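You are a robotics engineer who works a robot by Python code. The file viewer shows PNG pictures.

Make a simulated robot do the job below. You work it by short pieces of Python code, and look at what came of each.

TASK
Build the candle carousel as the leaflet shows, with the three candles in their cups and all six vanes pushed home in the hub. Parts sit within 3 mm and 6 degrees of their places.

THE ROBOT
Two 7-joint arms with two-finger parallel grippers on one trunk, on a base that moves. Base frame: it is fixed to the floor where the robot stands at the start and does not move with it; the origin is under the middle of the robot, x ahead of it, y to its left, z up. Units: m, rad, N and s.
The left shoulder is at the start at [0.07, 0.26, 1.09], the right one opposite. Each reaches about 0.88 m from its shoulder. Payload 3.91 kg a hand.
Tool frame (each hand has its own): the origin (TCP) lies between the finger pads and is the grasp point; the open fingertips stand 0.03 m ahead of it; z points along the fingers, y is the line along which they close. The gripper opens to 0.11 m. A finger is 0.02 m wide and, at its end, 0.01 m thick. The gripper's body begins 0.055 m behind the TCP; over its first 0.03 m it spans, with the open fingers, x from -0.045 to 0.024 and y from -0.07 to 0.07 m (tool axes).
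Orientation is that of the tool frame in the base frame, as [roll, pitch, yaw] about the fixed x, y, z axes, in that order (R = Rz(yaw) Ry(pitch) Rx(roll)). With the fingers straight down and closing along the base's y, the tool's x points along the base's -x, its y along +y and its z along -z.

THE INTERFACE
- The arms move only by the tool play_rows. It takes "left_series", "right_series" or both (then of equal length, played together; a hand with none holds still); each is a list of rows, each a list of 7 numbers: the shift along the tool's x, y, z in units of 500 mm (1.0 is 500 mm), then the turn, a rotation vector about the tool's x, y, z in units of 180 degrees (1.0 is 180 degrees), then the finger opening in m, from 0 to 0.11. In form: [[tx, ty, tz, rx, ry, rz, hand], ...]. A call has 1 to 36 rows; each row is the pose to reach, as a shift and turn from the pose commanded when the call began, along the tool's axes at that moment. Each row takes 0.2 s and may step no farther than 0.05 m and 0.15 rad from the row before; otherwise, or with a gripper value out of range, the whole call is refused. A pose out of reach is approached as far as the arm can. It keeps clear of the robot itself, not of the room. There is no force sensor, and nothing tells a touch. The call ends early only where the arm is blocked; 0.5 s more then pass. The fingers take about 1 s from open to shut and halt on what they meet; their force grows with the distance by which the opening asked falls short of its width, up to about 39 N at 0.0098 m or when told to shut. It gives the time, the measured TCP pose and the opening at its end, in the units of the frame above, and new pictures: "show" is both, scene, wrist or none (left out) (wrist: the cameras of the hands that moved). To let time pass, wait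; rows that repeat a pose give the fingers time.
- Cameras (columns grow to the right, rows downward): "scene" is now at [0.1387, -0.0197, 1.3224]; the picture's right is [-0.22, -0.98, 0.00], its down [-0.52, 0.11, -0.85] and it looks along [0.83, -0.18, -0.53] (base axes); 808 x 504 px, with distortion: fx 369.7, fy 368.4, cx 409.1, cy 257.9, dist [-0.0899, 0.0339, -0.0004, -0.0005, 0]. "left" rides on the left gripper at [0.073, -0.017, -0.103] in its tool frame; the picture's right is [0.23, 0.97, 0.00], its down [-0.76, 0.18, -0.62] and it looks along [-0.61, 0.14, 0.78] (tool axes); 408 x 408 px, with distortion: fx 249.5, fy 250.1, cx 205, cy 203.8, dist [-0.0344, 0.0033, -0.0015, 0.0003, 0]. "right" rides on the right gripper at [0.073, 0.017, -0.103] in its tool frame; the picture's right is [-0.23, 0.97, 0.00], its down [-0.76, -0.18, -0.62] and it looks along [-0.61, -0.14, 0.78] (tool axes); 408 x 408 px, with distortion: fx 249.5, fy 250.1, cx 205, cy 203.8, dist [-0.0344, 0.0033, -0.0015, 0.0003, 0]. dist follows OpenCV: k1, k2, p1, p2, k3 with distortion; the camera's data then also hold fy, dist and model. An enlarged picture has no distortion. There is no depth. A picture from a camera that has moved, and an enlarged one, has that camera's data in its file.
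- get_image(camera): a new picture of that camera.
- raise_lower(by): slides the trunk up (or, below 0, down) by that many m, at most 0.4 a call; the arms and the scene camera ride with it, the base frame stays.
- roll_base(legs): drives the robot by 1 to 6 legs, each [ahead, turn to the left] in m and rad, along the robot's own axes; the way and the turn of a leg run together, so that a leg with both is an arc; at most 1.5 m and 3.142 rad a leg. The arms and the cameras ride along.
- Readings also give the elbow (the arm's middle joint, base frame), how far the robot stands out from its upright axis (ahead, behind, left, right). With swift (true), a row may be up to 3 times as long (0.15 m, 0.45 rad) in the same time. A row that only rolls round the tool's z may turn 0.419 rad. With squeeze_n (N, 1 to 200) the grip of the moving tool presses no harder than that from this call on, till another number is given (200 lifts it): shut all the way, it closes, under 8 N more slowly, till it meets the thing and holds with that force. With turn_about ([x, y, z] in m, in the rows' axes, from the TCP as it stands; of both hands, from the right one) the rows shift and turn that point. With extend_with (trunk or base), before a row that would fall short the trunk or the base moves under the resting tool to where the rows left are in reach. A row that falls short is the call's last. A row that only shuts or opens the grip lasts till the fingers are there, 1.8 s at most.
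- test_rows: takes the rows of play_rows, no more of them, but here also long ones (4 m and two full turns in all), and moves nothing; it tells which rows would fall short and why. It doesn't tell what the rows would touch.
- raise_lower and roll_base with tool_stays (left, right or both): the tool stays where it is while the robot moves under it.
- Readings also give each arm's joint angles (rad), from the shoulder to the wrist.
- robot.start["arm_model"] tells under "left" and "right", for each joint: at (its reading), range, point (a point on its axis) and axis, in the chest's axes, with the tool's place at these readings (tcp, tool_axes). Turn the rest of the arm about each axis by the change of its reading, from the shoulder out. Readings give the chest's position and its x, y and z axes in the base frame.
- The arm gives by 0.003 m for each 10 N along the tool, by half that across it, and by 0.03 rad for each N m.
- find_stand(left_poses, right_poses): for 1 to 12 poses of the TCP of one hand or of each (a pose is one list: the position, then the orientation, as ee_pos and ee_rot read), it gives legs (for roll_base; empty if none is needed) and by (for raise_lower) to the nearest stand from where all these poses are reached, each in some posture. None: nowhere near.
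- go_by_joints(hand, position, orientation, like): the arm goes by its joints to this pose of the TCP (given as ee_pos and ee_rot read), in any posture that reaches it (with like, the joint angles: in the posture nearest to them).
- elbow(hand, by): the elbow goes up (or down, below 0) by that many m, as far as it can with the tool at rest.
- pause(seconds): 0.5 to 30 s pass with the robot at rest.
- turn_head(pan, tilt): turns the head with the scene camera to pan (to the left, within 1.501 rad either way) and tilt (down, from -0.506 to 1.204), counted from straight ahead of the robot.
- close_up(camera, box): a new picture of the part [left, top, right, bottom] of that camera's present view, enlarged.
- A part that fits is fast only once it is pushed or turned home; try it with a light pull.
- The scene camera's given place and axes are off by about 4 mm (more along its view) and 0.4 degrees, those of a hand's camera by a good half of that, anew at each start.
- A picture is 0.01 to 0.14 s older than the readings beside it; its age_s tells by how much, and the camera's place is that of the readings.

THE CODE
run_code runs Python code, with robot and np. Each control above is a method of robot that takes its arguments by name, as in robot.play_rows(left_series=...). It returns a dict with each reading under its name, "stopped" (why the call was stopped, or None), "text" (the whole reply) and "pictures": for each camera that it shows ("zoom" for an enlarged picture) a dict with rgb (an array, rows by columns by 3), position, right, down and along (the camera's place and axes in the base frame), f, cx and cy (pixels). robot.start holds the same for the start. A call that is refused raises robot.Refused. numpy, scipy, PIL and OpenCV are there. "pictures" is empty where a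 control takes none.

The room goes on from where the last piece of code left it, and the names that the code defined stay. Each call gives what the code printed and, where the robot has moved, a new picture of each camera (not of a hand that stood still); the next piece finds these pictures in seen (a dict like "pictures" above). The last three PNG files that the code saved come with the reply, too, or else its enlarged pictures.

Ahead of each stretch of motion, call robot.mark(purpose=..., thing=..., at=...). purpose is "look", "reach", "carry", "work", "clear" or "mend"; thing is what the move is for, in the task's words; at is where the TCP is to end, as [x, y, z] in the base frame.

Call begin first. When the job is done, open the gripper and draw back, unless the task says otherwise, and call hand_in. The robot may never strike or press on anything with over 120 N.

Request:
begin()

```text
The code runs in /workdir/runs/start0.
time: 0.0
left_ee_pos: [0.5203, 0.281, 1.0828]
left_ee_rot: [3.14, -0.001, 3.141]
left_width: 0.1102
left_joint angles: [2.4, 0.503, -2.114, 1.632, -1.459, 0.696, 2.538]
left_elbow: [0.3168, 0.4194, 1.3331]
right_ee_pos: [0.3587, -0.5303, 1.1297]
right_ee_rot: [-3.141, -0.002, 3.141]
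right_width: 0.11
right_joint angles: [2.705, -0.012, 1.939, 1.855, 0.794, 0.979, 2.676]
right_elbow: [0.2426, -0.2855, 1.4307]
trunk travel left (down, up): [-0.6, 0.34]
robot x, y, heading: [-0.0006, 0.0001, -0.001]
stands out: [0.573, 0.284, 0.5, 0.6]
chest position: [-0.0005, -0.0001, 1.0894]
chest axes: [[1.0, 0.0, -0.0002], [0.0, 1.0, 0.0], [0.0002, 0.0, 1.0]]
head pan, tilt: [-0.218, 0.557]
at 0 s; pictures: scene, right, left
```

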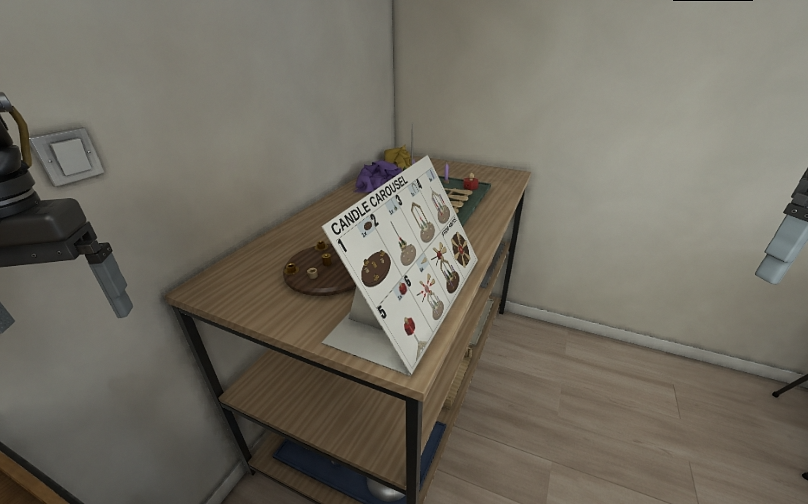

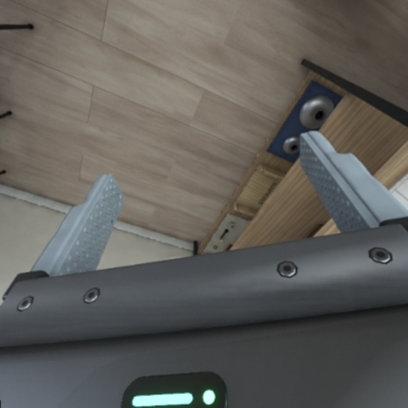

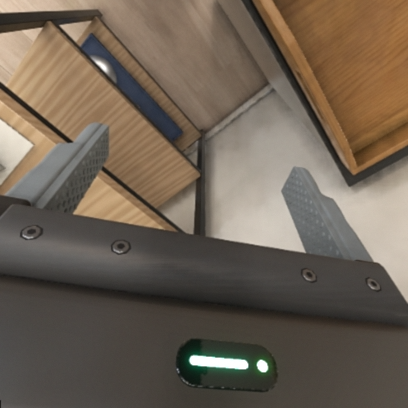

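```python
print(robot.start.keys())
print(robot.start['arm_model'])
from PIL import Image
import cv2
def save(p,name):
    Image.fromarray(p['rgb']).save(name)
r=robot.close_up(camera='scene',box=[310,150,490,380]); save(r['pictures']['zoom'],'a.png')
print({k:v for k,v in r['pictures']['zoom'].items() if k!='rgb'}, r['pictures']['zoom']['rgb'].shape)
r=robot.close_up(camera='scene',box=[340,110,540,240]); save(r['pictures']['zoom'],'b.png')
r=robot.close_up(camera='scene',box=[270,220,390,310]); save(r['pictures']['zoom'],'c.png')
```

```text
dict_keys(['stopped', 'text', 'time', 'left_ee_pos', 'left_ee_rot', 'left_width', 'left_joint angles', 'left_elbow', 'right_ee_pos', 'right_ee_rot', 'right_width', 'right_joint angles', 'right_elbow', 'trunk travel left (down, up)', 'robot x, y, heading', 'stands out', 'chest position', 'chest axes', 'head pan, tilt', 'pictures', 'arm_model'])
{'left': {'at': [2.39913, 0.50213, -2.11447, 1.63206, -1.45997, 0.69551, 2.53788], 'range': [[-1.15192, 2.96706], [-0.40143, 2.56563], [-2.56563, 2.56563], [0.03491, 2.51327], [-1.46608, 1.46608], [-2.00713, 2.00713], [-3.00197, 3.00197]], 'point': [[0.0698, 0.1878, 0.0001], [0.0698, 0.2602, 0.0001], [0.1371, 0.3148, 0.0734], [0.3145, 0.419, 0.2431], [0.4785, 0.2519, 0.2431], [0.5194, 0.2802, 0.1837], [0.5195, 0.2802, 0.1287]], 'axis': [[0.0, -1.0, 0.0], [-0.7369, 0.0, 0.676], [-0.5925, -0.4813, -0.646], [0.4624, 0.4534, -0.762], [-0.6318, -0.4345, -0.6419], [-0.5671, 0.8236, 0.0007], [-0.0008, -0.0014, 1.0]], 'slides': [False, False, False, False, False, False, False], 'tcp': [0.5196, 0.2804, -0.0063], 'tool_axes': [[-1.0, 0.0007, -0.0008], [0.0007, 1.0, 0.0014], [0.0008, 0.0014, -1.0]]}, 'right': {'at': [2.70543, -0.01239, 1.93958, 1.85563, 0.79465, 0.97965, 2.67629], 'range': [[-1.15192,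 2.96706], [-0.40143, 2.56563], [-2.56563, 2.56563], [0.03491, 2.51327], [-1.46608, 1.46608], [-2.00713, 2.00713], [-3.00197, 3.00197]], 'point': [[0.0698, -0.1878, 0.0001], [0.0698, -0.2601, 0.0001], [0.1178, -0.2587, 0.103], [0.2399, -0.2843, 0.3387], [0.3017, -0.5006, 0.2737], [0.3592, -0.5295, 0.2305], [0.3592, -0.5295, 0.1755]], 'axis': [[0.0, -1.0, 0.0], [0.9065, 0.0, -0.4223], [0.4222, 0.0124, 0.9064], [0.8437, 0.3604, -0.3979], [0.4984, -0.2502, 0.83], [0.4486, 0.8938, 0.0001], [-0.0003, 0.0002, -1.0]], 'slides': [False, False, False, False, False, False, False], 'tcp': [0.3591, -0.5295, 0.0405], 'tool_axes': [[-1.0, -0.0002, 0.0003], [-0.0002, 1.0, 0.0002], [-0.0003, 0.0002, -1.0]]}}
{'position': array([ 0.1387, -0.0197,  1.3224]), 'right': array([-0.217 , -0.9762,  0.    ]), 'down': array([-0.5162,  0.1147, -0.8488]), 'along': array([ 0.8285, -0.1842, -0.5288]), 'f': 799.7, 'cx': 424.0, 'cy': 237.3, 'age_s': 0.104} (507, 808, 3)
at 0 s; pictures: a.png, b.png, c.png
```

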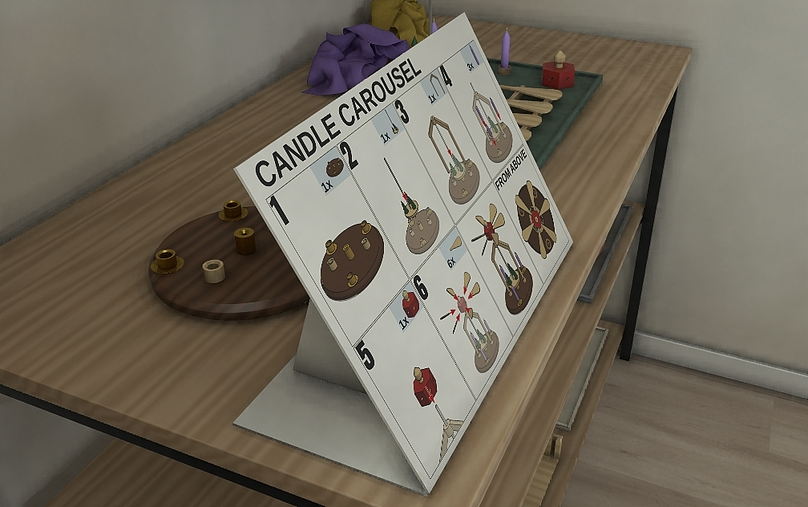

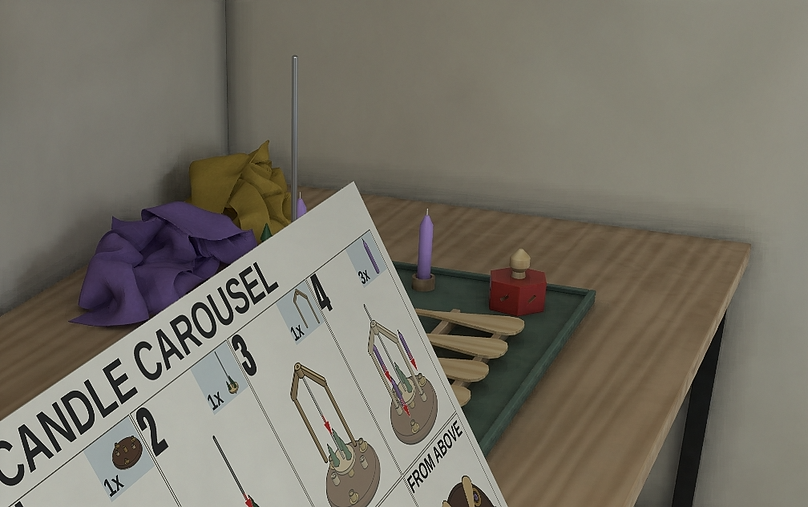

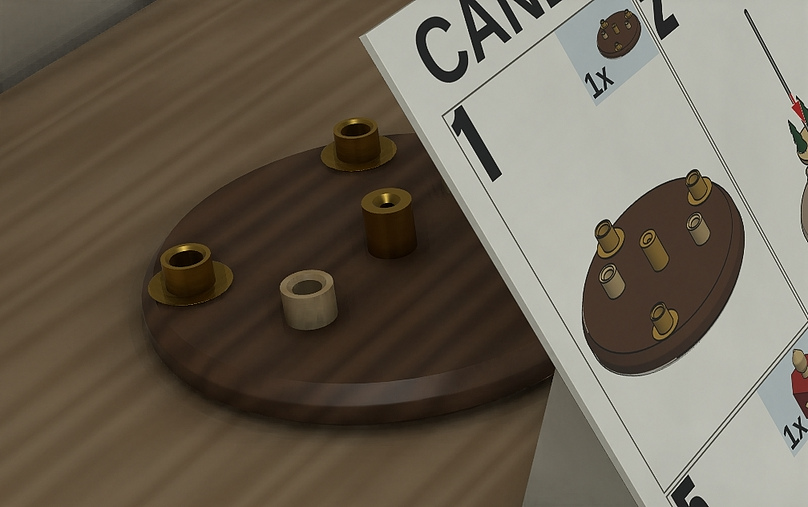

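```python
from scipy.spatial.transform import Rotation as Rot
np.set_printoptions(precision=4,suppress=True,linewidth=150)
def ray(p,u,v):
    if 'dist' in p and p.get('dist') is not None:
        K=np.array([[p['f'],0,p['cx']],[0,p.get('fy',p['f']),p['cy']],[0,0,1.]])
        x,y=cv2.undistortPointsIter(np.array([[[u,v]]],float),K,np.array(p['dist'],float),None,None,(3,100,1e-9))[0,0]
    else:
        x=(u-p['cx'])/p['f']; y=(v-p['cy'])/p.get('fy',p['f'])
    d=x*np.array(p['right'])+y*np.array(p['down'])+np.array(p['along'])
    return np.array(p['position'],float),d/np.linalg.norm(d)
def onz(p,u,v,z):
    o,d=ray(p,u,v); return o+d*(z-o[2])/d[2]
def proj(p,X):
    X=np.atleast_2d(np.array(X,float))-np.array(p['position'])
    c=np.stack([X@np.array(p['right']),X@np.array(p['down']),X@np.array(p['along'])],1)
    x=c[:,0]/c[:,2]; y=c[:,1]/c[:,2]
    if p.get('dist') is not None:
        k1,k2,p1,p2,k3=p['dist']; r2=x*x+y*y; s=1+k1*r2+k2*r2*r2+k3*r2**3
        x,y=x*s+2*p1*x*y+p2*(r2+2*x*x), y*s+p1*(r2+2*y*y)+2*p2*x*y
    return np.stack([p['f']*x+p['cx'],p.get('fy',p['f'])*y+p['cy']],1)
def tri(obs):
    A=np.zeros((3,3));b=np.zeros(3);rs=[]
    for p,u,v in obs:
        o,d=ray(p,u,v); M=np.eye(3)-np.outer(d,d); A+=M;b+=M@o; rs.append((o,M))
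    X=np.linalg.solve(A,b)
    return X,[round(float(np.linalg.norm(M@(X-o))),4) for o,M in rs]
S0=robot.start['pictures']['scene']
print({k:v for k,v in S0.items() if k!='rgb'})
f=onz(S0,502,314,0); print('leg',f, onz(S0,249,473,0))
for z in (0.75,0.8,0.85,0.9):
    print(z,[onz(S0,*q,z) for q in [(530,172),(421,394),(164,295)]])
for q in [(775,396),(806,476),(510,312),(806,388),(250,472),(215,500)]: print(q,onz(S0,*q,0))
```

```text
{'position': array([ 0.1387, -0.0197,  1.3224]), 'right': array([-0.217 , -0.9762,  0.    ]), 'down': array([-0.5162,  0.1147, -0.8488]), 'along': array([ 0.8285, -0.1842, -0.5288]), 'f': 369.7, 'cx': 409.1, 'cy': 257.9, 'fy': 368.4, 'dist': array([-0.0899,  0.0339, -0.0004, -0.0005,  0.    ]), 'model': 'radial', 'age_s': 0.104}
leg [ 1.5316 -0.8501  0.    ] [0.913  0.3925 0.    ]
0.75 [array([ 1.6714, -0.9534,  0.75  ]), array([ 0.5636, -0.1368,  0.75  ]), array([0.9947, 0.442 , 0.75  ])]
0.8 [array([ 1.5375, -0.8719,  0.8   ]), array([ 0.5265, -0.1266,  0.8   ]), array([0.92  , 0.4017, 0.8   ])]
0.85 [array([ 1.4036, -0.7903,  0.85  ]), array([ 0.4894, -0.1164,  0.85  ]), array([0.8452, 0.3614, 0.85  ])]
0.9 [array([ 1.2697, -0.7087,  0.9   ]), array([ 0.4523, -0.1061,  0.9   ]), array([0.7704, 0.321 , 0.9   ])]
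(775, 396) [ 0.7379 -1.7987  0.    ]
(806, 476) [ 0.4587 -1.5437  0.    ]
(510, 312) [ 1.5371 -0.9006  0.    ]
(806, 388) [ 0.7404 -1.9795  0.    ]
(250, 472) [0.916  0.3894 0.    ]
(215, 500) [0.8392 0.4946 0.    ]
at 0 s; pictures: none, as the robot has not moved
```

```python
for q in [(411,374),(478,260),(323,343)]: print(q,onz(S0,*q,0.8))
for z in (0.95,1.0,1.03,1.06):
    print(z,onz(S0,321,226,z),onz(S0,429,155,z))
print('base',onz(S0,323,266,0.82),'hub',onz(S0,471,188,0.81), onz(S0,447,181,0.81))
robot.mark(purpose='look',thing='floor in front of the table',at=[0.3587,-0.5303,1.1297])
r=robot.turn_head(pan=-1.1,tilt=0.75)
S1=r['pictures']['scene']
```

```text
(411, 374) [ 0.5724 -0.1197  0.8   ]
(478, 260) [ 0.9071 -0.3781  0.8   ]
(323, 343) [0.6843 0.0321 0.8   ]
0.95 [0.8962 0.0128 0.95  ] [ 1.3736 -0.3656  0.95  ]
1.0 [0.7945 0.0084 1.    ] [ 1.2078 -0.3191  1.    ]
1.03 [0.7335 0.0058 1.03  ] [ 1.1083 -0.2913  1.03  ]
1.06 [0.6725 0.0032 1.06  ] [ 1.0088 -0.2634  1.06  ]
base [0.935  0.0232 0.82  ] hub [ 1.3824 -0.5372  0.81  ] [ 1.4743 -0.4708  0.81  ]
at 2 s; pictures: scene
```

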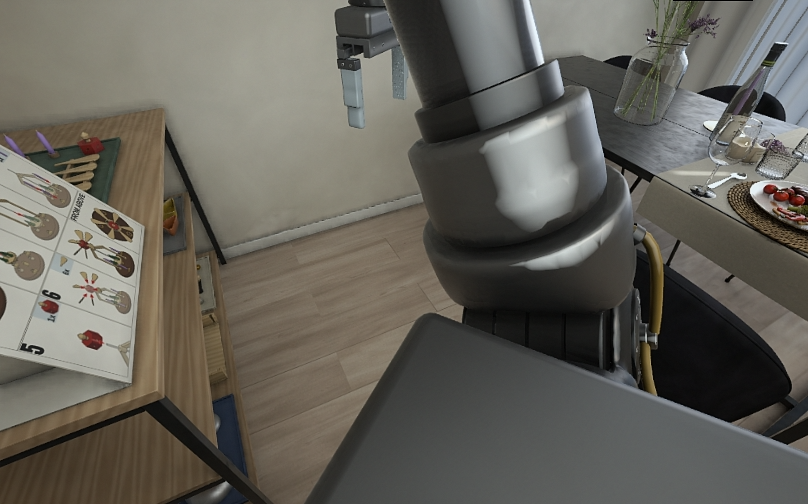

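```python
print({k:v for k,v in S1.items() if k!='rgb'})
print('chair')
for q in [(665,268),(740,320),(790,385),(750,415),(670,410),(790,430)]: print(q,onz(S1,*q,0.46))
print('table')
for q in [(560,57),(605,150),(650,180),(805,275),(590,57)]: print(q,onz(S1,*q,0.75))
print('wall')
for q in [(222,258),(422,203),(727,282)]: print(q,onz(S1,*q,0))
print('wt', onz(S1,163,109,0.8),onz(S1,164,396,0.8), onz(S1,224,264,0))
print(tri([(S0,530,172),(S1,163,109)]), tri([(S0,421,394),(S1,164,396)]))
print(r['text'])
```

```text
{'position': array([ 0.0881, -0.0747,  1.3053]), 'right': array([-0.8916, -0.4528,  0.0001]), 'down': array([-0.3094,  0.6091, -0.7302]), 'along': array([ 0.3306, -0.6512, -0.6832]), 'f': 369.7, 'cx': 409.1, 'cy': 257.9, 'fy': 368.4, 'dist': array([-0.0899,  0.0339, -0.0004, -0.0005,  0.    ]), 'model': 'radial', 'age_s': 0.093}
chair
(665, 268) [-0.2964 -1.2269  0.46  ]
(740, 320) [-0.504 -1.084  0.46 ]
(790, 385) [-0.5888 -0.8955  0.46  ]
(750, 415) [-0.4827 -0.757   0.46  ]
(670, 410) [-0.3055 -0.6854  0.46  ]
(790, 430) [-0.5596 -0.757   0.46  ]
table
(560, 57) [ 0.3507 -2.517   0.75  ]
(605, 150) [ 0.0121 -1.3738  0.75  ]
(650, 180) [-0.1299 -1.2338  0.75  ]
(805, 275) [-0.4537 -0.9524  0.75  ]
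(590, 57) [ 0.1943 -2.6193  0.75  ]
wall
(222, 258) [ 1.5992 -0.8709  0.    ]
(422, 203) [ 0.8738 -1.7979  0.    ]
(727, 282) [-0.8016 -1.8891  0.    ]
wt [ 1.546  -0.8746  0.8   ] [ 0.519  -0.1263  0.8   ] [ 1.5536 -0.8429  0.    ]
(array([ 1.4953, -0.8464,  0.8167]), [0.001, 0.001]) (array([ 0.5447, -0.1306,  0.7726]), [0.0022, 0.0022])
time: 1.6
left_ee_pos: [0.5203, 0.281, 1.0828]
left_ee_rot: [3.14, -0.001, 3.141]
left_width: 0.1102
left_joint angles: [2.4, 0.503, -2.114, 1.632, -1.459, 0.696, 2.538]
left_elbow: [0.3168, 0.4194, 1.3331]
right_ee_pos: [0.3587, -0.5303, 1.1297]
right_ee_rot: [-3.141, -0.002, 3.141]
right_width: 0.11
right_joint angles: [2.705, -0.012, 1.939, 1.855, 0.794, 0.979, 2.676]
right_elbow: [0.2426, -0.2855, 1.4307]
trunk travel left (down, up): [-0.6, 0.34]
robot x, y, heading: [-0.0006, 0.0001, -0.001]
stands out: [0.573, 0.284, 0.5, 0.6]
chest position: [-0.0005, -0.0001, 1.0894]
chest axes: [[1.0, 0.0, -0.0002], [0.0, 1.0, 0.0], [0.0002, 0.0, 1.0]]
head pan, tilt: [-1.101, 0.752]
at 2 s; pictures: none, as the robot has not moved
```

```python
robot.mark(purpose='look',thing='base plate and tray of parts',at=[0.5203,0.281,1.3328])
r=robot.raise_lower(by=0.25)
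r=robot.turn_head(pan=-0.15,tilt=0.68)
S2=r['pictures']['scene']
print({k:v for k,v in S2.items() if k!='rgb'})
def zoom(cam,box,name=None):
    p=robot.close_up(camera=cam,box=[int(round(b)) for b in box])['pictures']['zoom']
    if name: save(p,name)
    return p
c=proj(S2,[0.935,0.023,0.82])[0]; Z2a=zoom('scene',[c[0]-67,c[1]-42,c[0]+67,c[1]+42],'a.png')
c=proj(S2,[1.3,-0.38,0.85])[0]; Z2b=zoom('scene',[c[0]-80,c[1]-50,c[0]+80,c[1]+50],'b.png')
```

```text
{'position': array([ 0.1358, -0.0129,  1.5595]), 'right': array([-0.148, -0.989,  0.   ]), 'down': array([-0.6233,  0.0933, -0.7764]), 'along': array([ 0.7678, -0.1149, -0.6303]), 'f': 369.7, 'cx': 409.1, 'cy': 257.9, 'fy': 368.4, 'dist': array([-0.0899,  0.0339, -0.0004, -0.0005,  0.    ]), 'model': 'radial', 'age_s': 0.105}
at 7 s; pictures: scene, right, left, a.png, b.png
```

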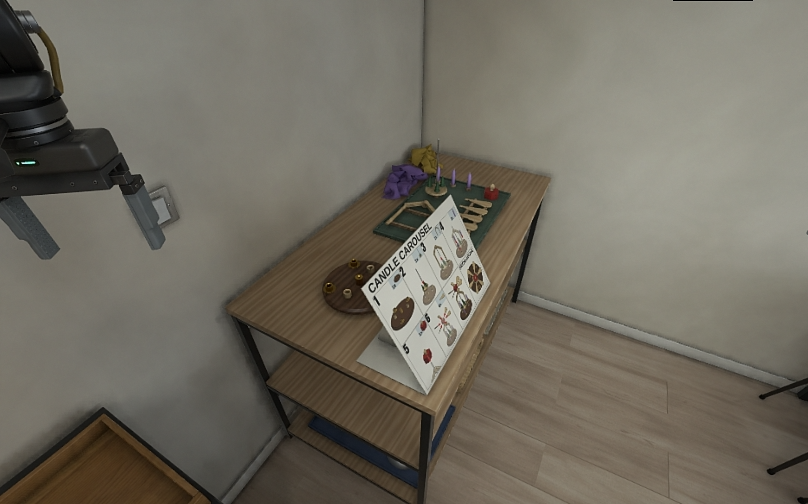

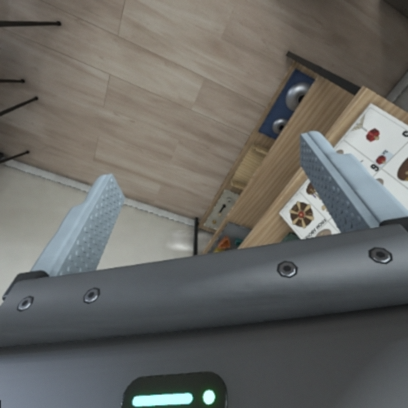

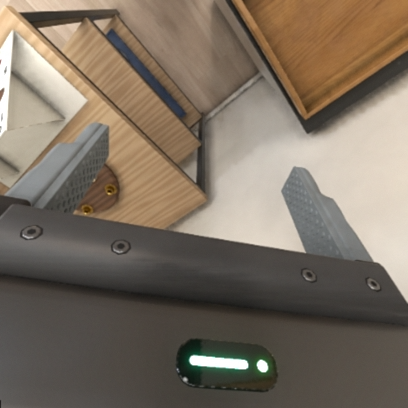

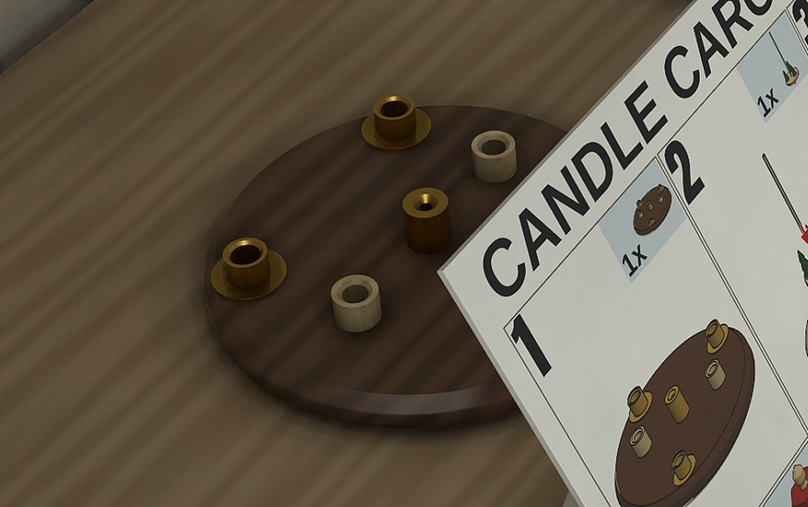

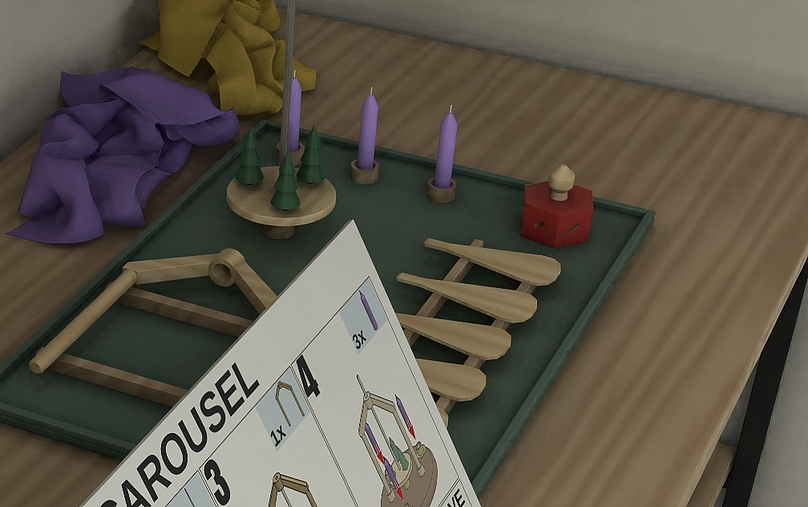

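```python
c1=tri([(S0,530,172),(S2,549,177)]);c2=tri([(S0,421,394),(S2,434,410)]);c3=tri([(S0,164,295),(S2,226,304)])
print(c1,c2,c3)
zt=0.80
A=onz(S2,434,410,zt);B=onz(S2,549,177,zt);C=onz(S2,226,304,zt);print(A,B,C)
U=(B-A);U/=np.linalg.norm(U);N=np.array([-U[1],U[0],0]);P0=A.copy();P0[2]=0
print(U,N,np.arctan2(N[1],N[0]))
def tf(X): X=np.array(X)-P0; return np.array([X@U,X@N,X[2]])
print('back',tf(C),tf(B))
for nm,q,z in [('ctr',(426,201),.85),('s1',(355,289),.838),('s2',(493,143),.838),('cupA',(244,251),.84),('cupB',(394,107),.84)]: print(nm,tf(onz(Z2a,*q,z)))
for nm,q,z in [('hub',(557,232),.805),('c1',(441,196),.805),('c2',(365,177),.805),('c3',(290,160),.805),('sp',(279,233),.805),('ring',(224,268),.83),('foot',(36,365),.83),('v1tip',(427,243),.82),('v1end',(560,270),.82),('tray1',(655,212),.81),('tray2',(262,122),.81)]: print(nm,tf(onz(Z2b,*q,z)))
X=tri([(S0,321,226),(S2,362,290)]);print(X,tf(X[0]));X=tri([(S0,429,155),(S2,451,195)]);print(X,tf(X[0]))
print(tf(onz(S2,427,394,.8)),tf(onz(S2,490,283,.8)),tf(onz(S2,357,360,.8)))
print(tf(onz(S2,520,301,0)),tf(onz(S2,803,395,0)),tf(onz(S2,760,397,0)),tf(onz(S2,767,473,0)))
```

```text
(array([ 1.564 , -0.8843,  0.7907]), [0.0031, 0.0031]) (array([ 0.5379, -0.1295,  0.7847]), [0.0003, 0.0003]) (array([0.9438, 0.4113, 0.7852]), [0.0028, 0.0028])
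[ 0.53   -0.1269  0.8   ] [ 1.5485 -0.8712  0.8   ] [0.9299 0.4009 0.8   ]
[ 0.8074 -0.59    0.    ] [0.59   0.8074 0.    ] 0.9396886243848553
back [0.0114 0.6621 0.8   ] [1.2614 0.     0.8   ]
ctr [0.2463 0.3523 0.85  ]
s1 [0.19   0.3558 0.838 ]
s2 [0.3094 0.3551 0.838 ]
cupA [0.1852 0.4163 0.84  ]
cupB [0.308  0.4141 0.84  ]
hub [0.9453 0.1755 0.805 ]
c1 [0.9585 0.2815 0.805 ]
c2 [0.9598 0.3514 0.805 ]
c3 [0.9583 0.4214 0.805 ]
sp [0.8377 0.3772 0.805 ]
ring [0.7284 0.3754 0.83  ]
foot [0.5453 0.436  0.83  ]
v1tip [0.8537 0.2557 0.82  ]
v1end [0.8627 0.1488 0.82  ]
tray1 [1.0062 0.1116 0.81  ]
tray2 [1.0041 0.4698 0.81  ]
(array([0.646 , 0.0014, 1.0731]), [0.0007, 0.0007]) [0.0179 0.172  1.0731]
(array([ 0.9841, -0.255 ,  1.0676]), [0.0014, 0.0014]) [0.4422 0.1645 1.0676]
[0.0282 0.0305 0.8   ] [0.4495 0.021  0.8   ] [0.0318 0.2219 0.8   ]
[ 1.2609 -0.0166  0.    ] [ 1.2645 -1.4055  0.    ] [ 1.1565 -1.2202  0.    ] [ 0.7615 -1.1704  0.    ]
at 7 s; pictures: none, as the robot has not moved
```

```python
zt=0.787
A=onz(S2,434,410,zt);B=onz(S2,549,177,zt);P0=A.copy();P0[2]=0
TL=np.array([0.646,0.0014,1.0731]);TR=np.array([0.9841,-0.255,1.0676]);BL=onz(S2,427,394,zt);BR=onz(S2,490,283,zt)
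def rectify(cam,P,TL,TR,BL,s0,s1,t0,t1,W=1000):
    ex=TR-TL;ey=BL-TL
    cs=np.array([TL+ex*s+ey*t for s,t in [(s0,t0),(s1,t0),(s1,t1),(s0,t1)]])
    q=proj(P,cs);z=zoom(cam,[max(0,q[:,0].min()-2),max(0,q[:,1].min()-2),q[:,0].max()+2,q[:,1].max()+2])
    H=int(W*np.linalg.norm(ey)*(t1-t0)/(np.linalg.norm(ex)*(s1-s0)))
    M=cv2.getPerspectiveTransform(proj(z,cs).astype('f4'),np.array([[0,0],[W,0],[W,H],[0,H]],'f4'))
    return cv2.warpPerspective(z['rgb'],M,(W,H),flags=cv2.INTER_CUBIC)
rows=[]
for t0,t1 in [(0.1,0.56),(0.54,1.0)]:
    rows.append(np.hstack([rectify('scene',S2,TL,TR,BL,s,s+0.25,t0,t1,W=400) for s in (0,0.25,0.5,0.75)]))
Image.fromarray(np.vstack(rows)).save('a.png')
def W_(u,n,z): return P0+U*u+N*n+np.array([0,0,z])
def down(yaw): return [np.pi,0,np.pi+yaw]
h=0.9397
for hand in ('left_poses','right_poses'):
    r=robot.find_stand(**{hand:[list(W_(0.255,0.36,0.95))+down(h),list(W_(0.255,0.36,1.15))+down(h)]});print(r['text'][:400])
r=robot.find_stand(right_poses=[list(W_(0.255,0.36,0.95))+down(h),list(W_(0.96,0.42,0.88))+down(h)]);print(r['text'][:400])
```

```text
legs: [[0.0, -0.588], [0.2704, 0.0], [0.0, 0.065]]
by: -0.1
legs: [[0.225, 0.0], [0.0, 1.047]]
by: 0.0
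legs: [[0.0, -0.726], [0.9031, 0.0], [0.0, 2.297]]
by: -0.2
at 7 s; pictures: scene, a.png
```

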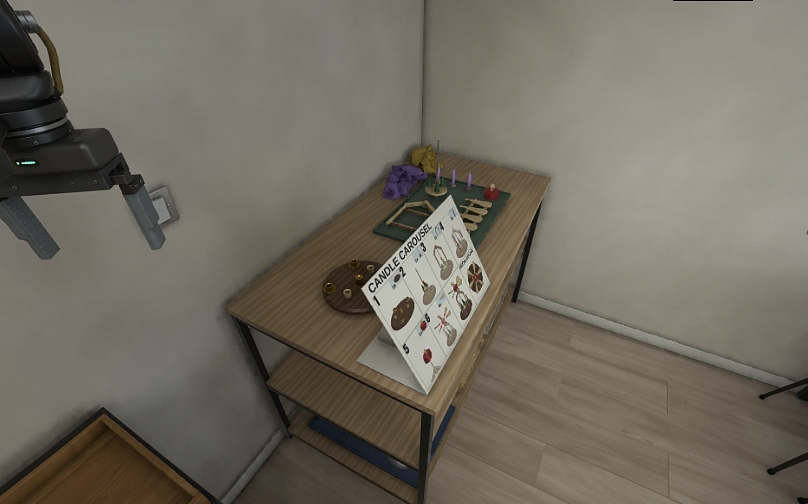

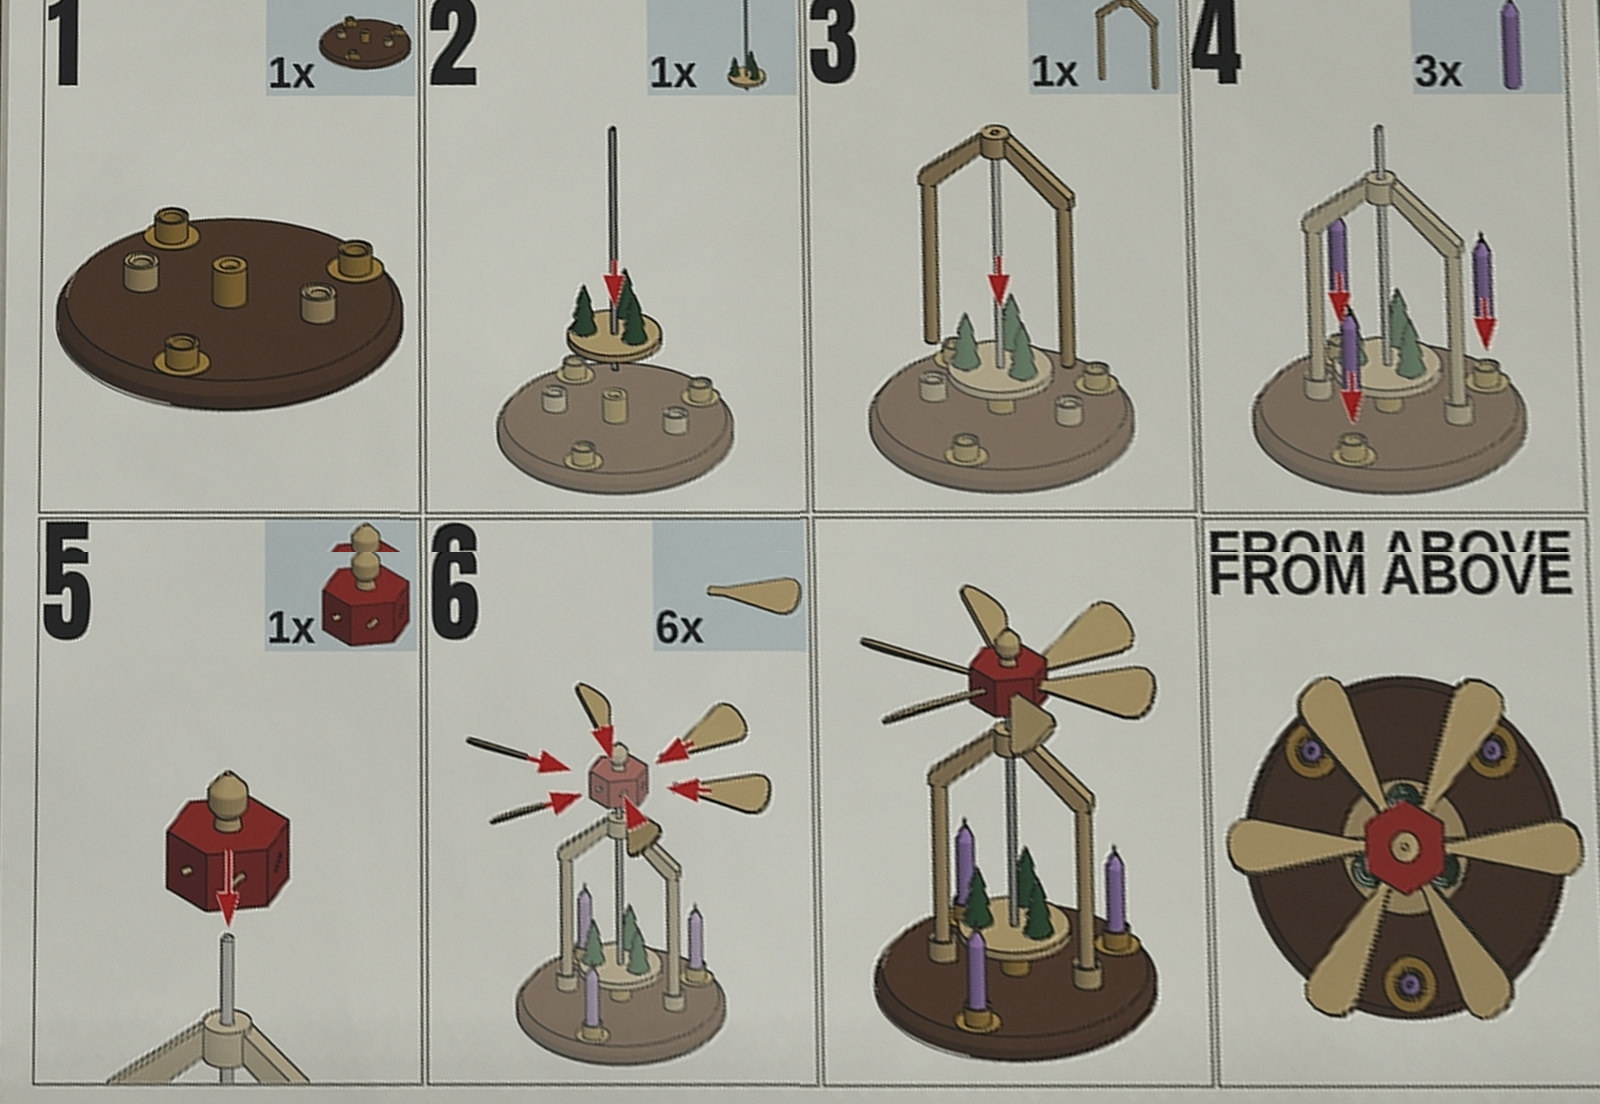

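```python
from scipy.optimize import least_squares
AM=robot.start['arm_model']
def rv(v): return cv2.Rodrigues(np.asarray(v,float))[0]
MOD={}
for h_ in AM:
    m=AM[h_]; ax=np.array(m['axis']); ax/=np.linalg.norm(ax,axis=1)[:,None]
    Rt=Rot.from_matrix(np.array(m['tool_axes']).T).as_matrix()
    MOD[h_]=dict(at=np.array(m['at']),rng=np.array(m['range']),pt=np.array(m['point']),ax=ax,tcp=np.array(m['tcp']),R=Rt)
def fk(h,q,full=False):
    m=MOD[h];R=np.eye(3);t=np.zeros(3);pts=[];axs=[]
    for i in range(7):
        pts.append(R@m['pt'][i]+t);axs.append(R@m['ax'][i])
        Ri=rv(m['ax'][i]*(q[i]-m['at'][i])); t=t+R@(m['pt'][i]-Ri@m['pt'][i]); R=R@Ri
    p=R@m['tcp']+t
    return (p,R@m['R'],np.array(pts),np.array(axs)) if full else (p,R@m['R'])
def ik(h,p,R,q0,it=60,marg=0.03):
    m=MOD[h];q=np.array(q0,float);lo=m['rng'][:,0]+marg;hi=m['rng'][:,1]-marg
    for k in range(it):
        pp,RR,pts,axs=fk(h,q,True)
        e=np.r_[p-pp,0.3*cv2.Rodrigues(R@RR.T)[0].ravel()]
        if np.linalg.norm(e)<2e-4: break
        J=np.vstack([np.cross(axs,pp-pts).T,0.3*axs.T]);w=np.ones(7)
        for _ in range(3):
            Jw=J*w;dq=Jw.T@np.linalg.solve(Jw@Jw.T+4e-4*np.eye(6),e)
            bad=((q<=lo+1e-6)&(dq<0))|((q>=hi-1e-6)&(dq>0))
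            if not bad.any(): break
            w[bad]=0
        s=np.abs(dq).max()
        if s>0.4:dq*=0.4/s
        q=np.clip(q+dq,lo,hi)
    return q,np.linalg.norm(e)
def Rz(a): return rv([0,0,a])
def toolR(z,y):
    z=np.array(z,float);z/=np.linalg.norm(z);y=np.array(y,float);y=y-z*(y@z);y/=np.linalg.norm(y);return np.stack([np.cross(y,z),y,z],1)
def tiltR(az,tilt,flip=False):
    # fingers point down and toward azimuth az by tilt (deg); y horizontal. flip: camera on the upper side
    a=np.radians(az);t=np.radians(tilt);d=np.array([np.cos(a),np.sin(a),0]);y=np.array([-d[1],d[0],0])
    return toolR(d*np.sin(t)+np.array([0,0,-np.cos(t)]),-y if flip else y)
def chestT(u0,n0,psi,zc): return np.array([u0,n0,zc]),Rz(np.pi/2+np.radians(psi))
rng=np.random.default_rng(0)
def solve(h,st,p,R,n=6):
    c,Rc=chestT(*st);pl=Rc.T@(np.array(p)-c);Rl=Rc.T@R;out=[]
    for k in range(n):
        q0=MOD[h]['at']+(rng.normal(size=7)*0.6 if k else 0);q0=np.clip(q0,*MOD[h]['rng'].T)
        q,e=ik(h,pl,Rl,q0)
        if e<1e-3: out.append(q)
    return out
X=tri([(S0,412,125),(S2,438.5,140)]);print(X,tf(X[0]))
for h_ in MOD:
    p,R,pts,axs=fk(h_,MOD[h_]['at'],True);print(np.linalg.norm(np.diff(np.vstack([pts,p]),axis=0),axis=1))
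    print(fk(h_,np.zeros(7),True)[2:],fk(h_,np.zeros(7)))
```

```text
(array([ 1.4457, -0.3205,  1.0401]), [0.0004, 0.0004]) [0.8469 0.3816 1.0401]
[0.0724 0.1135 0.2667 0.2341 0.0775 0.055  0.135 ]
(array([[ 0.0698,  0.1878,  0.0001],
       [ 0.0698,  0.2602,  0.0001],
       [ 0.0698,  0.2602, -0.1134],
       [ 0.1009,  0.2602, -0.3783],
       [ 0.0699,  0.2601, -0.6104],
       [ 0.0699,  0.26  , -0.6878],
       [ 0.0699,  0.2601, -0.7428]]), array([[ 0.    , -1.    ,  0.    ],
       [ 1.    ,  0.    ,  0.0001],
       [-0.0002, -0.    ,  1.    ],
       [ 0.0001, -1.    ,  0.0001],
       [ 1.    ,  0.0001,  0.0002],
       [ 0.0001, -1.    , -0.    ],
       [-0.0002, -0.    ,  1.    ]])) (array([ 0.0699,  0.2601, -0.8778]), array([[-1.    , -0.0001,  0.0002],
       [-0.0001,  1.    ,  0.    ],
       [-0.0002,  0.    , -1.    ]]))
[0.0723 0.1136 0.2667 0.2342 0.0775 0.055  0.135 ]
(array([[ 0.0698, -0.1878,  0.0001],
       [ 0.0698, -0.2601,  0.0001],
       [ 0.0698, -0.2601, -0.1135],
       [ 0.1008, -0.2601, -0.3783],
       [ 0.0699, -0.2601, -0.6104],
       [ 0.0699, -0.2601, -0.6879],
       [ 0.0699, -0.2601, -0.7429]]), array([[ 0.    , -1.    ,  0.    ],
       [-1.    ,  0.    , -0.0002],
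       [ 0.0002,  0.    , -1.    ],
       [ 0.0001, -1.    , -0.    ],
       [-1.    , -0.0001, -0.0003],
       [ 0.0001, -1.    , -0.    ],
       [ 0.0002,  0.0001, -1.    ]])) (array([ 0.0698, -0.2601, -0.8779]), array([[-1.    , -0.0002,  0.0002],
       [-0.0002,  1.    ,  0.0001],
       [-0.0002,  0.0001, -1.    ]]))
at 7 s; pictures: none, as the robot has not moved
```

```python
import time
t0=time.time()
POS={'spP':((0.85,0.385,1.0),tiltR(70,25)),'spD':((0.255,0.36,1.03),tiltR(110,25)),
'arP':((0.68,0.32,0.85),tiltR(180,45)),'arD':((0.315,0.36,0.97),tiltR(90,45)),'arDh':((0.315,0.36,1.08),tiltR(90,45)),
'c3P':((0.97,0.425,0.87),tiltR(45,25)),'c3P0':((0.97,0.425,0.87),tiltR(45,0)),'cA':((0.19,0.42,0.88),tiltR(270,10)),'cA2':((0.19,0.42,0.88),tiltR(90,-10)),'cB':((0.315,0.42,0.88),tiltR(220,25)),'cC':((0.25,0.27,0.88),tiltR(150,20)),
'hubP':((0.96,0.17,0.84),tiltR(90,20)),'hubD':((0.255,0.36,1.09),tiltR(110,20)),'vP':((0.87,0.16,0.84),tiltR(90,30)),'vD':((0.33,0.31,1.09),tiltR(150,30))}
for u0 in (0.42,0.52):
  for psi in (20,45,70):
    for zc in (1.2,1.32):
        s=''
        for k,(p,R) in POS.items():
            o=solve('right',(u0,-0.31,psi,zc),p,R,n=3)
            s+=f" {k}:{max([q[3] for q in o]):.1f}" if o else f" {k}:---"
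        print(u0,psi,zc,s)
print(time.time()-t0)
```

```text
0.42 20 1.2  spP:--- spD:--- arP:1.3 arD:--- arDh:--- c3P:--- c3P0:--- cA:--- cA2:--- cB:--- cC:--- hubP:1.9 hubD:--- vP:2.2 vD:---
0.42 20 1.32  spP:--- spD:--- arP:--- arD:--- arDh:--- c3P:--- c3P0:--- cA:--- cA2:--- cB:--- cC:--- hubP:1.6 hubD:--- vP:1.9 vD:---
0.42 45 1.2  spP:1.8 spD:--- arP:1.6 arD:--- arDh:--- c3P:--- c3P0:0.7 cA:--- cA2:--- cB:1.0 cC:2.0 hubP:1.7 hubD:--- vP:2.1 vD:2.2
0.42 45 1.32  spP:1.7 spD:--- arP:1.3 arD:--- arDh:--- c3P:1.0 c3P0:--- cA:--- cA2:--- cB:0.3 cC:--- hubP:1.5 hubD:--- vP:1.8 vD:2.2
0.42 70 1.2  spP:--- spD:--- arP:--- arD:--- arDh:--- c3P:--- c3P0:--- cA:1.3 cA2:--- cB:1.5 cC:2.3 hubP:1.2 hubD:--- vP:1.7 vD:2.4
0.42 70 1.32  spP:--- spD:2.2 arP:0.6 arD:--- arDh:--- c3P:--- c3P0:--- cA:1.0 cA2:--- cB:1.1 cC:2.1 hubP:0.8 hubD:--- vP:1.4 vD:2.4
0.52 20 1.2  spP:--- spD:--- arP:1.4 arD:--- arDh:--- c3P:--- c3P0:--- cA:--- cA2:--- cB:--- cC:--- hubP:2.2 hubD:--- vP:2.4 vD:---
0.52 20 1.32  spP:--- spD:--- arP:1.0 arD:--- arDh:--- c3P:--- c3P0:--- cA:--- cA2:--- cB:--- cC:--- hubP:1.9 hubD:--- vP:2.1 vD:---
0.52 45 1.2  spP:--- spD:--- arP:1.8 arD:--- arDh:--- c3P:--- c3P0:1.1 cA:--- cA2:--- cB:--- cC:--- hubP:2.1 hubD:--- vP:2.4 vD:2.0
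0.52 45 1.32  spP:1.9 spD:--- arP:1.5 arD:--- arDh:--- c3P:1.2 c3P0:--- cA:--- cA2:--- cB:--- cC:--- hubP:1.8 hubD:--- vP:2.0 vD:2.0
0.52 70 1.2  spP:--- spD:--- arP:--- arD:--- arDh:--- c3P:--- c3P0:0.3 cA:0.9 cA2:--- cB:1.4 cC:2.1 hubP:1.7 hubD:--- vP:2.1 vD:2.3
0.52 70 1.32  spP:--- spD:--- arP:1.2 arD:--- arDh:2.2 c3P:0.9 c3P0:0.2 cA:--- cA2:--- cB:1.0 cC:--- hubP:1.4 hubD:--- vP:1.7 vD:2.3
16.957351684570312
at 7 s; pictures: none, as the robot has not moved
```

```python
def wrap(a): return (a+np.pi)%(2*np.pi)-np.pi
for h_ in MOD: MOD[h_]['rng'][6]=[-20,20]
def seeds(h,n):
    s=1 if h=='right' else -1
    base=[np.array([1.2,0.9,0.9*s,1.2,0.6*s,-0.6,0]),np.array([1.8,0.6,1.4*s,1.4,0.9*s,0,0]),MOD[h]['at'],np.array([0.8,0.5,0.2*s,1.2,0,-1.0,0])]
    return [np.clip(base[k%4]+(rng.normal(size=7)*0.4 if k>3 else 0),*MOD[h]['rng'].T) for k in range(n)]
def solve(h,st,p,R,n=4):
    c,Rc=chestT(*st);pl=Rc.T@(np.array(p)-c);Rl=Rc.T@R;out=[]
    for q0 in seeds(h,n):
        q,e=ik(h,pl,Rl,q0,it=40)
        if e<1e-3: q[6]=wrap(q[6]);out.append(q)
    return out
for u0 in (0.40,0.50):
  for psi in (0,25,45,70):
    for zc in (1.25,):
        s=''
        for k,(p,R) in POS.items():
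            o=solve('right',(u0,-0.31,psi,zc),p,R,n=3)
            s+=f" {k}:{o[0][3]:.1f}/{o[0][6]:.1f}" if o else f" {k}:---"
        print(u0,psi,zc,s)
```

```text
0.4 0 1.25  spP:1.2/-0.6 spD:--- arP:--- arD:1.1/-0.0 arDh:1.1/-0.2 c3P:0.2/0.4 c3P0:--- cA:--- cA2:--- cB:--- cC:--- hubP:1.6/-0.6 hubD:--- vP:1.9/-0.6 vD:---
0.4 25 1.25  spP:1.7/-0.5 spD:1.5/0.1 arP:--- arD:--- arDh:--- c3P:0.9/-0.6 c3P0:--- cA:--- cA2:--- cB:--- cC:1.6/-0.2 hubP:1.8/-1.0 hubD:--- vP:2.1/-1.3 vD:---
0.4 45 1.25  spP:1.6/-2.9 spD:1.9/-2.6 arP:1.4/1.3 arD:--- arDh:--- c3P:1.0/-0.8 c3P0:0.2/0.0 cA:--- cA2:0.7/0.1 cB:0.9/1.9 cC:2.0/-0.4 hubP:1.6/-1.3 hubD:1.9/-2.6 vP:2.0/-1.5 vD:2.2/2.4
0.4 70 1.25  spP:1.5/-0.8 spD:2.2/-3.0 arP:0.9/1.6 arD:2.4/1.0 arDh:2.5/-2.7 c3P:0.6/-0.6 c3P0:--- cA:1.1/1.2 cA2:1.1/-1.8 cB:1.3/1.5 cC:2.2/2.4 hubP:0.9/2.8 hubD:2.2/-3.0 vP:1.5/2.2 vD:2.4/2.0
0.5 0 1.25  spP:1.4/-0.3 spD:--- arP:0.6/2.4 arD:--- arDh:--- c3P:0.4/-0.5 c3P0:--- cA:--- cA2:--- cB:--- cC:--- hubP:1.9/-0.4 hubD:--- vP:2.1/-0.5 vD:---
0.5 25 1.25  spP:1.7/-2.5 spD:1.2/0.4 arP:1.3/1.8 arD:--- arDh:--- c3P:1.1/-0.7 c3P0:0.6/-0.5 cA:--- cA2:--- cB:--- cC:1.3/0.3 hubP:2.0/-1.0 hubD:1.1/0.3 vP:2.3/-1.3 vD:---
0.5 45 1.25  spP:1.9/-2.9 spD:--- arP:1.5/1.5 arD:--- arDh:--- c3P:1.3/-0.8 c3P0:0.7/-0.7 cA:--- cA2:--- cB:--- cC:1.7/-0.0 hubP:1.9/2.2 hubD:1.6/-2.4 vP:2.2/-1.6 vD:2.1/2.8
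0.5 70 1.25  spP:1.7/-3.0 spD:2.0/-2.5 arP:1.4/1.4 arD:2.2/-1.8 arDh:2.3/-2.2 c3P:1.0/-1.1 c3P0:0.4/-0.5 cA:0.7/1.6 cA2:0.5/-1.4 cB:1.3/1.6 cC:2.1/-0.5 hubP:1.6/-1.7 hubD:2.0/-2.6 vP:1.9/1.9 vD:2.4/2.3
at 7 s; pictures: none, as the robot has not moved
```

```python
def seeds(h,n):
    r_=MOD[h]['rng'];s=1 if h=='right' else -1;g=np.random.default_rng(1)
    return [np.array([g.uniform(0.3,2.8),g.uniform(-0.3,1.3),s*g.uniform(-0.3,2.4),g.uniform(0.6,2),g.uniform(-1,1),g.uniform(-1.3,1.3),g.uniform(-3,3)]) for k in range(n)]
for k in ('spD','arD','hubD','vD','cC'):
    p,R=POS[k]
    for st in [(0.4,-0.31,45,1.25),(0.4,-0.31,20,1.25),(0.4,-0.31,45,1.4)]:
        o=solve('right',st,p,R,n=16);print(k,st,len(o),*[np.round(q,1) for q in o[:3]])
```

```text
spD (0.4, -0.31, 45, 1.25) 12 [-1.   2.5  0.6  1.9 -0.9 -0.2 -3.1] [ 1.8  0.8 -1.8  1.9 -1.4 -0.3  3. ] [ 1.8  0.8 -1.8  1.9 -1.4 -0.3  3. ]
spD (0.4, -0.31, 20, 1.25) 5 [ 1.6  0.2 -1.6  1.2 -1.4 -0.3  2.6] [ 0.9 -0.3  0.2  1.3 -1.2 -2.   1.1] [ 0.8 -0.2 -0.2  1.4 -0.4 -1.9  0.6]
spD (0.4, -0.31, 45, 1.4) 14 [ 1.1  0.8 -1.2  1.7 -1.4 -0.7  2.7] [ 1.1  0.8 -1.2  1.7 -1.4 -0.7  2.7] [ 1.1  0.8 -1.2  1.7 -1.4 -0.7  2.7]
arD (0.4, -0.31, 45, 1.25) 5 [ 0.7  0.9 -1.   2.1  0.8 -1.9  0.9] [ 0.5 -0.   0.5  2.  -1.4 -2.   1.5] [ 0.3  0.5 -0.2  2.1 -0.3 -1.9  1.2]
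arD (0.4, -0.31, 20, 1.25) 4 [ 0.7  0.2 -0.7  1.7 -0.3 -1.7  1.3] [ 0.7  0.1 -0.5  1.6 -0.9 -1.7  1.6] [ 0.8  0.2 -0.8  1.7  0.  -1.7  1.1]
arD (0.4, -0.31, 45, 1.4) 9 [ 0.5  0.7 -0.7  1.7 -1.3 -1.5  2.7] [ 0.4  0.7 -0.7  1.8 -0.6 -1.5  2. ] [ 0.4  0.8 -0.7  1.8 -0.5 -1.5  1.9]
hubD (0.4, -0.31, 45, 1.25) 12 [-0.8  2.5  0.6  1.8 -0.9  0.1  3.1] [ 2.   0.8 -2.   1.8 -1.4 -0.   3. ] [ 2.   0.8 -1.9  1.8 -1.4 -0.1  3. ]
hubD (0.4, -0.31, 20, 1.25) 2 [ 1.8  0.1 -1.7  1.1 -1.4 -0.1  2.6] [ 1.8  0.1 -1.6  1.1 -1.4 -0.1  2.6]
hubD (0.4, -0.31, 45, 1.4) 14 [ 1.4  0.8 -1.6  1.7 -1.4 -0.4  2.9] [ 1.4  0.8 -1.5  1.7 -1.4 -0.4  2.9] [ 2.  -0.2  2.5  1.8  0.5 -0.1 -2.6]
vD (0.4, -0.31, 45, 1.25) 14 [-0.6  2.1  0.4  2.2 -0.8 -0.1  2.3] [ 1.6  1.2 -1.3  2.2 -1.4 -0.2  2.3] [ 1.6  1.2 -1.3  2.2 -1.4 -0.2  2.3]
vD (0.4, -0.31, 20, 1.25) 5 [ 1.5  0.5 -1.2  1.7 -1.4 -0.2  2. ] [ 1.5  0.5 -1.2  1.7 -1.4 -0.2  2. ] [ 1.5  0.5 -1.2  1.7 -1.4 -0.2  2. ]
vD (0.4, -0.31, 45, 1.4) 14 [ 0.6  1.1 -0.5  2.1 -1.4 -0.5  2. ] [ 0.6  1.1 -0.6  2.1 -1.4 -0.5  2. ] [ 0.6  1.1 -0.5  2.1 -1.4 -0.5  2. ]
cC (0.4, -0.31, 45, 1.25) 15 [ 0.9  0.8 -1.   1.9 -1.4 -0.6  2.2] [ 0.9  0.8 -1.   1.9 -1.4 -0.6  2.2] [ 0.9  0.8 -1.   1.9 -1.4 -0.6  2.1]
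cC (0.4, -0.31, 20, 1.25) 5 [ 1.1  0.2 -1.2  1.4 -1.4 -0.6  1.8] [ 1.1  0.2 -1.1  1.3 -1.4 -0.6  1.7] [ 0.5 -0.2 -0.4  1.5  0.7 -1.8 -0.9]
cC (0.4, -0.31, 45, 1.4) 16 [ 0.3  0.4 -0.2  1.5 -1.2 -1.   1.2] [ 0.5  0.7 -0.8  1.6 -1.  -0.8  1.5] [ 0.3  0.5 -0.2  1.5 -1.2 -1.   1.2]
at 7 s; pictures: none, as the robot has not moved
```

```python
def seeds(h,n):
    g=np.random.default_rng(1)
    return [np.array([1.2,0.7,-1.2,1.5,-1.2,-0.5,0.])]+[np.array([g.uniform(0.3,2.4),g.uniform(0,1.3),-g.uniform(0,2.2),g.uniform(0.6,2),g.uniform(-1.4,0),g.uniform(-1.3,0.5),g.uniform(-3,3)]) for k in range(n-1)]
T=W_(0.42,-0.335,0);print(T)
ch=np.arctan2(T[1],T[0]);L=np.hypot(T[0],T[1]);half=0.39
legs=[[0,ch-half],[L*half/np.sin(half),2*half],[0,0.9397+np.radians(45)-(ch+half)]];print(legs)
robot.mark(purpose='reach',thing='spindle with the trees',at=list(T+Rz(1.725)@np.array([0.3587,-0.5303,1.38])))
r=robot.roll_base(legs=legs);print(r['text'])
```

```text
[ 0.6782 -0.6472  0.    ]
[[0, np.float64(-1.1519712683108392)], [np.float64(0.9616336540048172), 0.78], [0, np.float64(2.097069431708287)]]
time: 19.7
left_ee_pos: [0.3127, -0.184, 1.3336]
left_ee_rot: [3.14, 0.0, -1.407]
left_width: 0.1102
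left_joint angles: [2.398, 0.501, -2.107, 1.625, -1.471, 0.696, 2.531]
left_elbow: [0.2096, -0.4097, 1.5818]
right_ee_pos: [1.1377, -0.2102, 1.3805]
right_ee_rot: [3.141, 0.0, -1.406]
right_width: 0.11
right_joint angles: [2.709, -0.012, 1.939, 1.852, 0.798, 0.986, 2.681]
right_elbow: [0.9142, -0.3689, 1.6773]
trunk travel left (down, up): [-0.848, 0.092]
robot x, y, heading: [0.6765, -0.652, 1.731]
stands out: [0.573, 0.284, 0.5, 0.599]
chest position: [0.6734, -0.6514, 1.3385]
chest axes: [[-0.163, 0.9866, 0.0], [-0.9866, -0.163, 0.0], [0.0, -0.0001, 1.0]]
head pan, tilt: [-0.148, 0.682]
cut short: leg 2
at 20 s; pictures: scene, right, left
```

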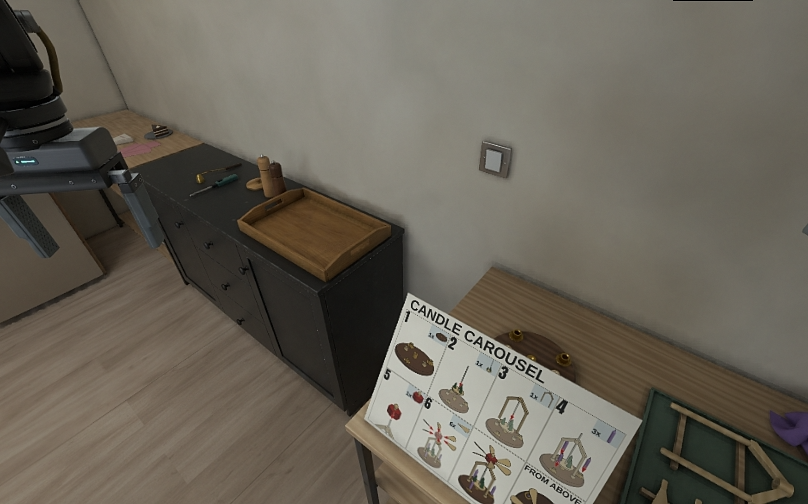

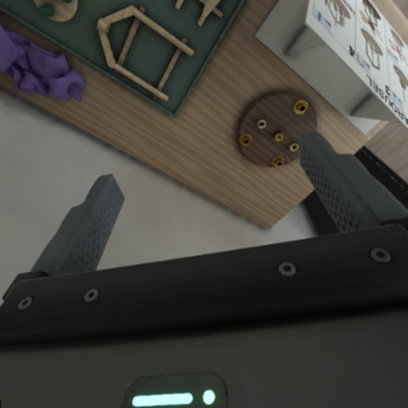

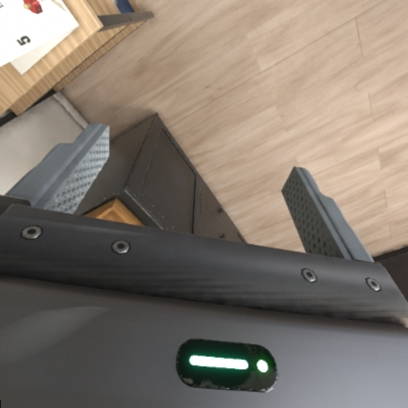

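```python
print(r['stopped'])
S3=seen['scene'];R3=seen['right']
def zat(cam,P,X,w,name=None):
    c=proj(P,X)[0];H,Wd=P['rgb'].shape[:2];hh=w*H/Wd
    x0=min(max(c[0]-w/2,0),Wd-w);y0=min(max(c[1]-hh/2,0),H-hh)
    return zoom(cam,[x0,y0,x0+w,y0+hh],name)
Z3b=zat('scene',S3,W_(0.255,0.36,0.82),134,'a.png')
ZR3=zat('right',R3,W_(0.255,0.36,0.82),90,'b.png')
robot.mark(purpose='look',thing='tray of parts',at=[1.1377,-0.2102,1.3805])
r=robot.turn_head(pan=-0.95,tilt=0.88);S4=r['pictures']['scene']
Z4=zat('scene',S4,W_(0.78,0.29,0.86),330,'c.png')
```

```text
None
at 21 s; pictures: scene, a.png, b.png, c.png
```

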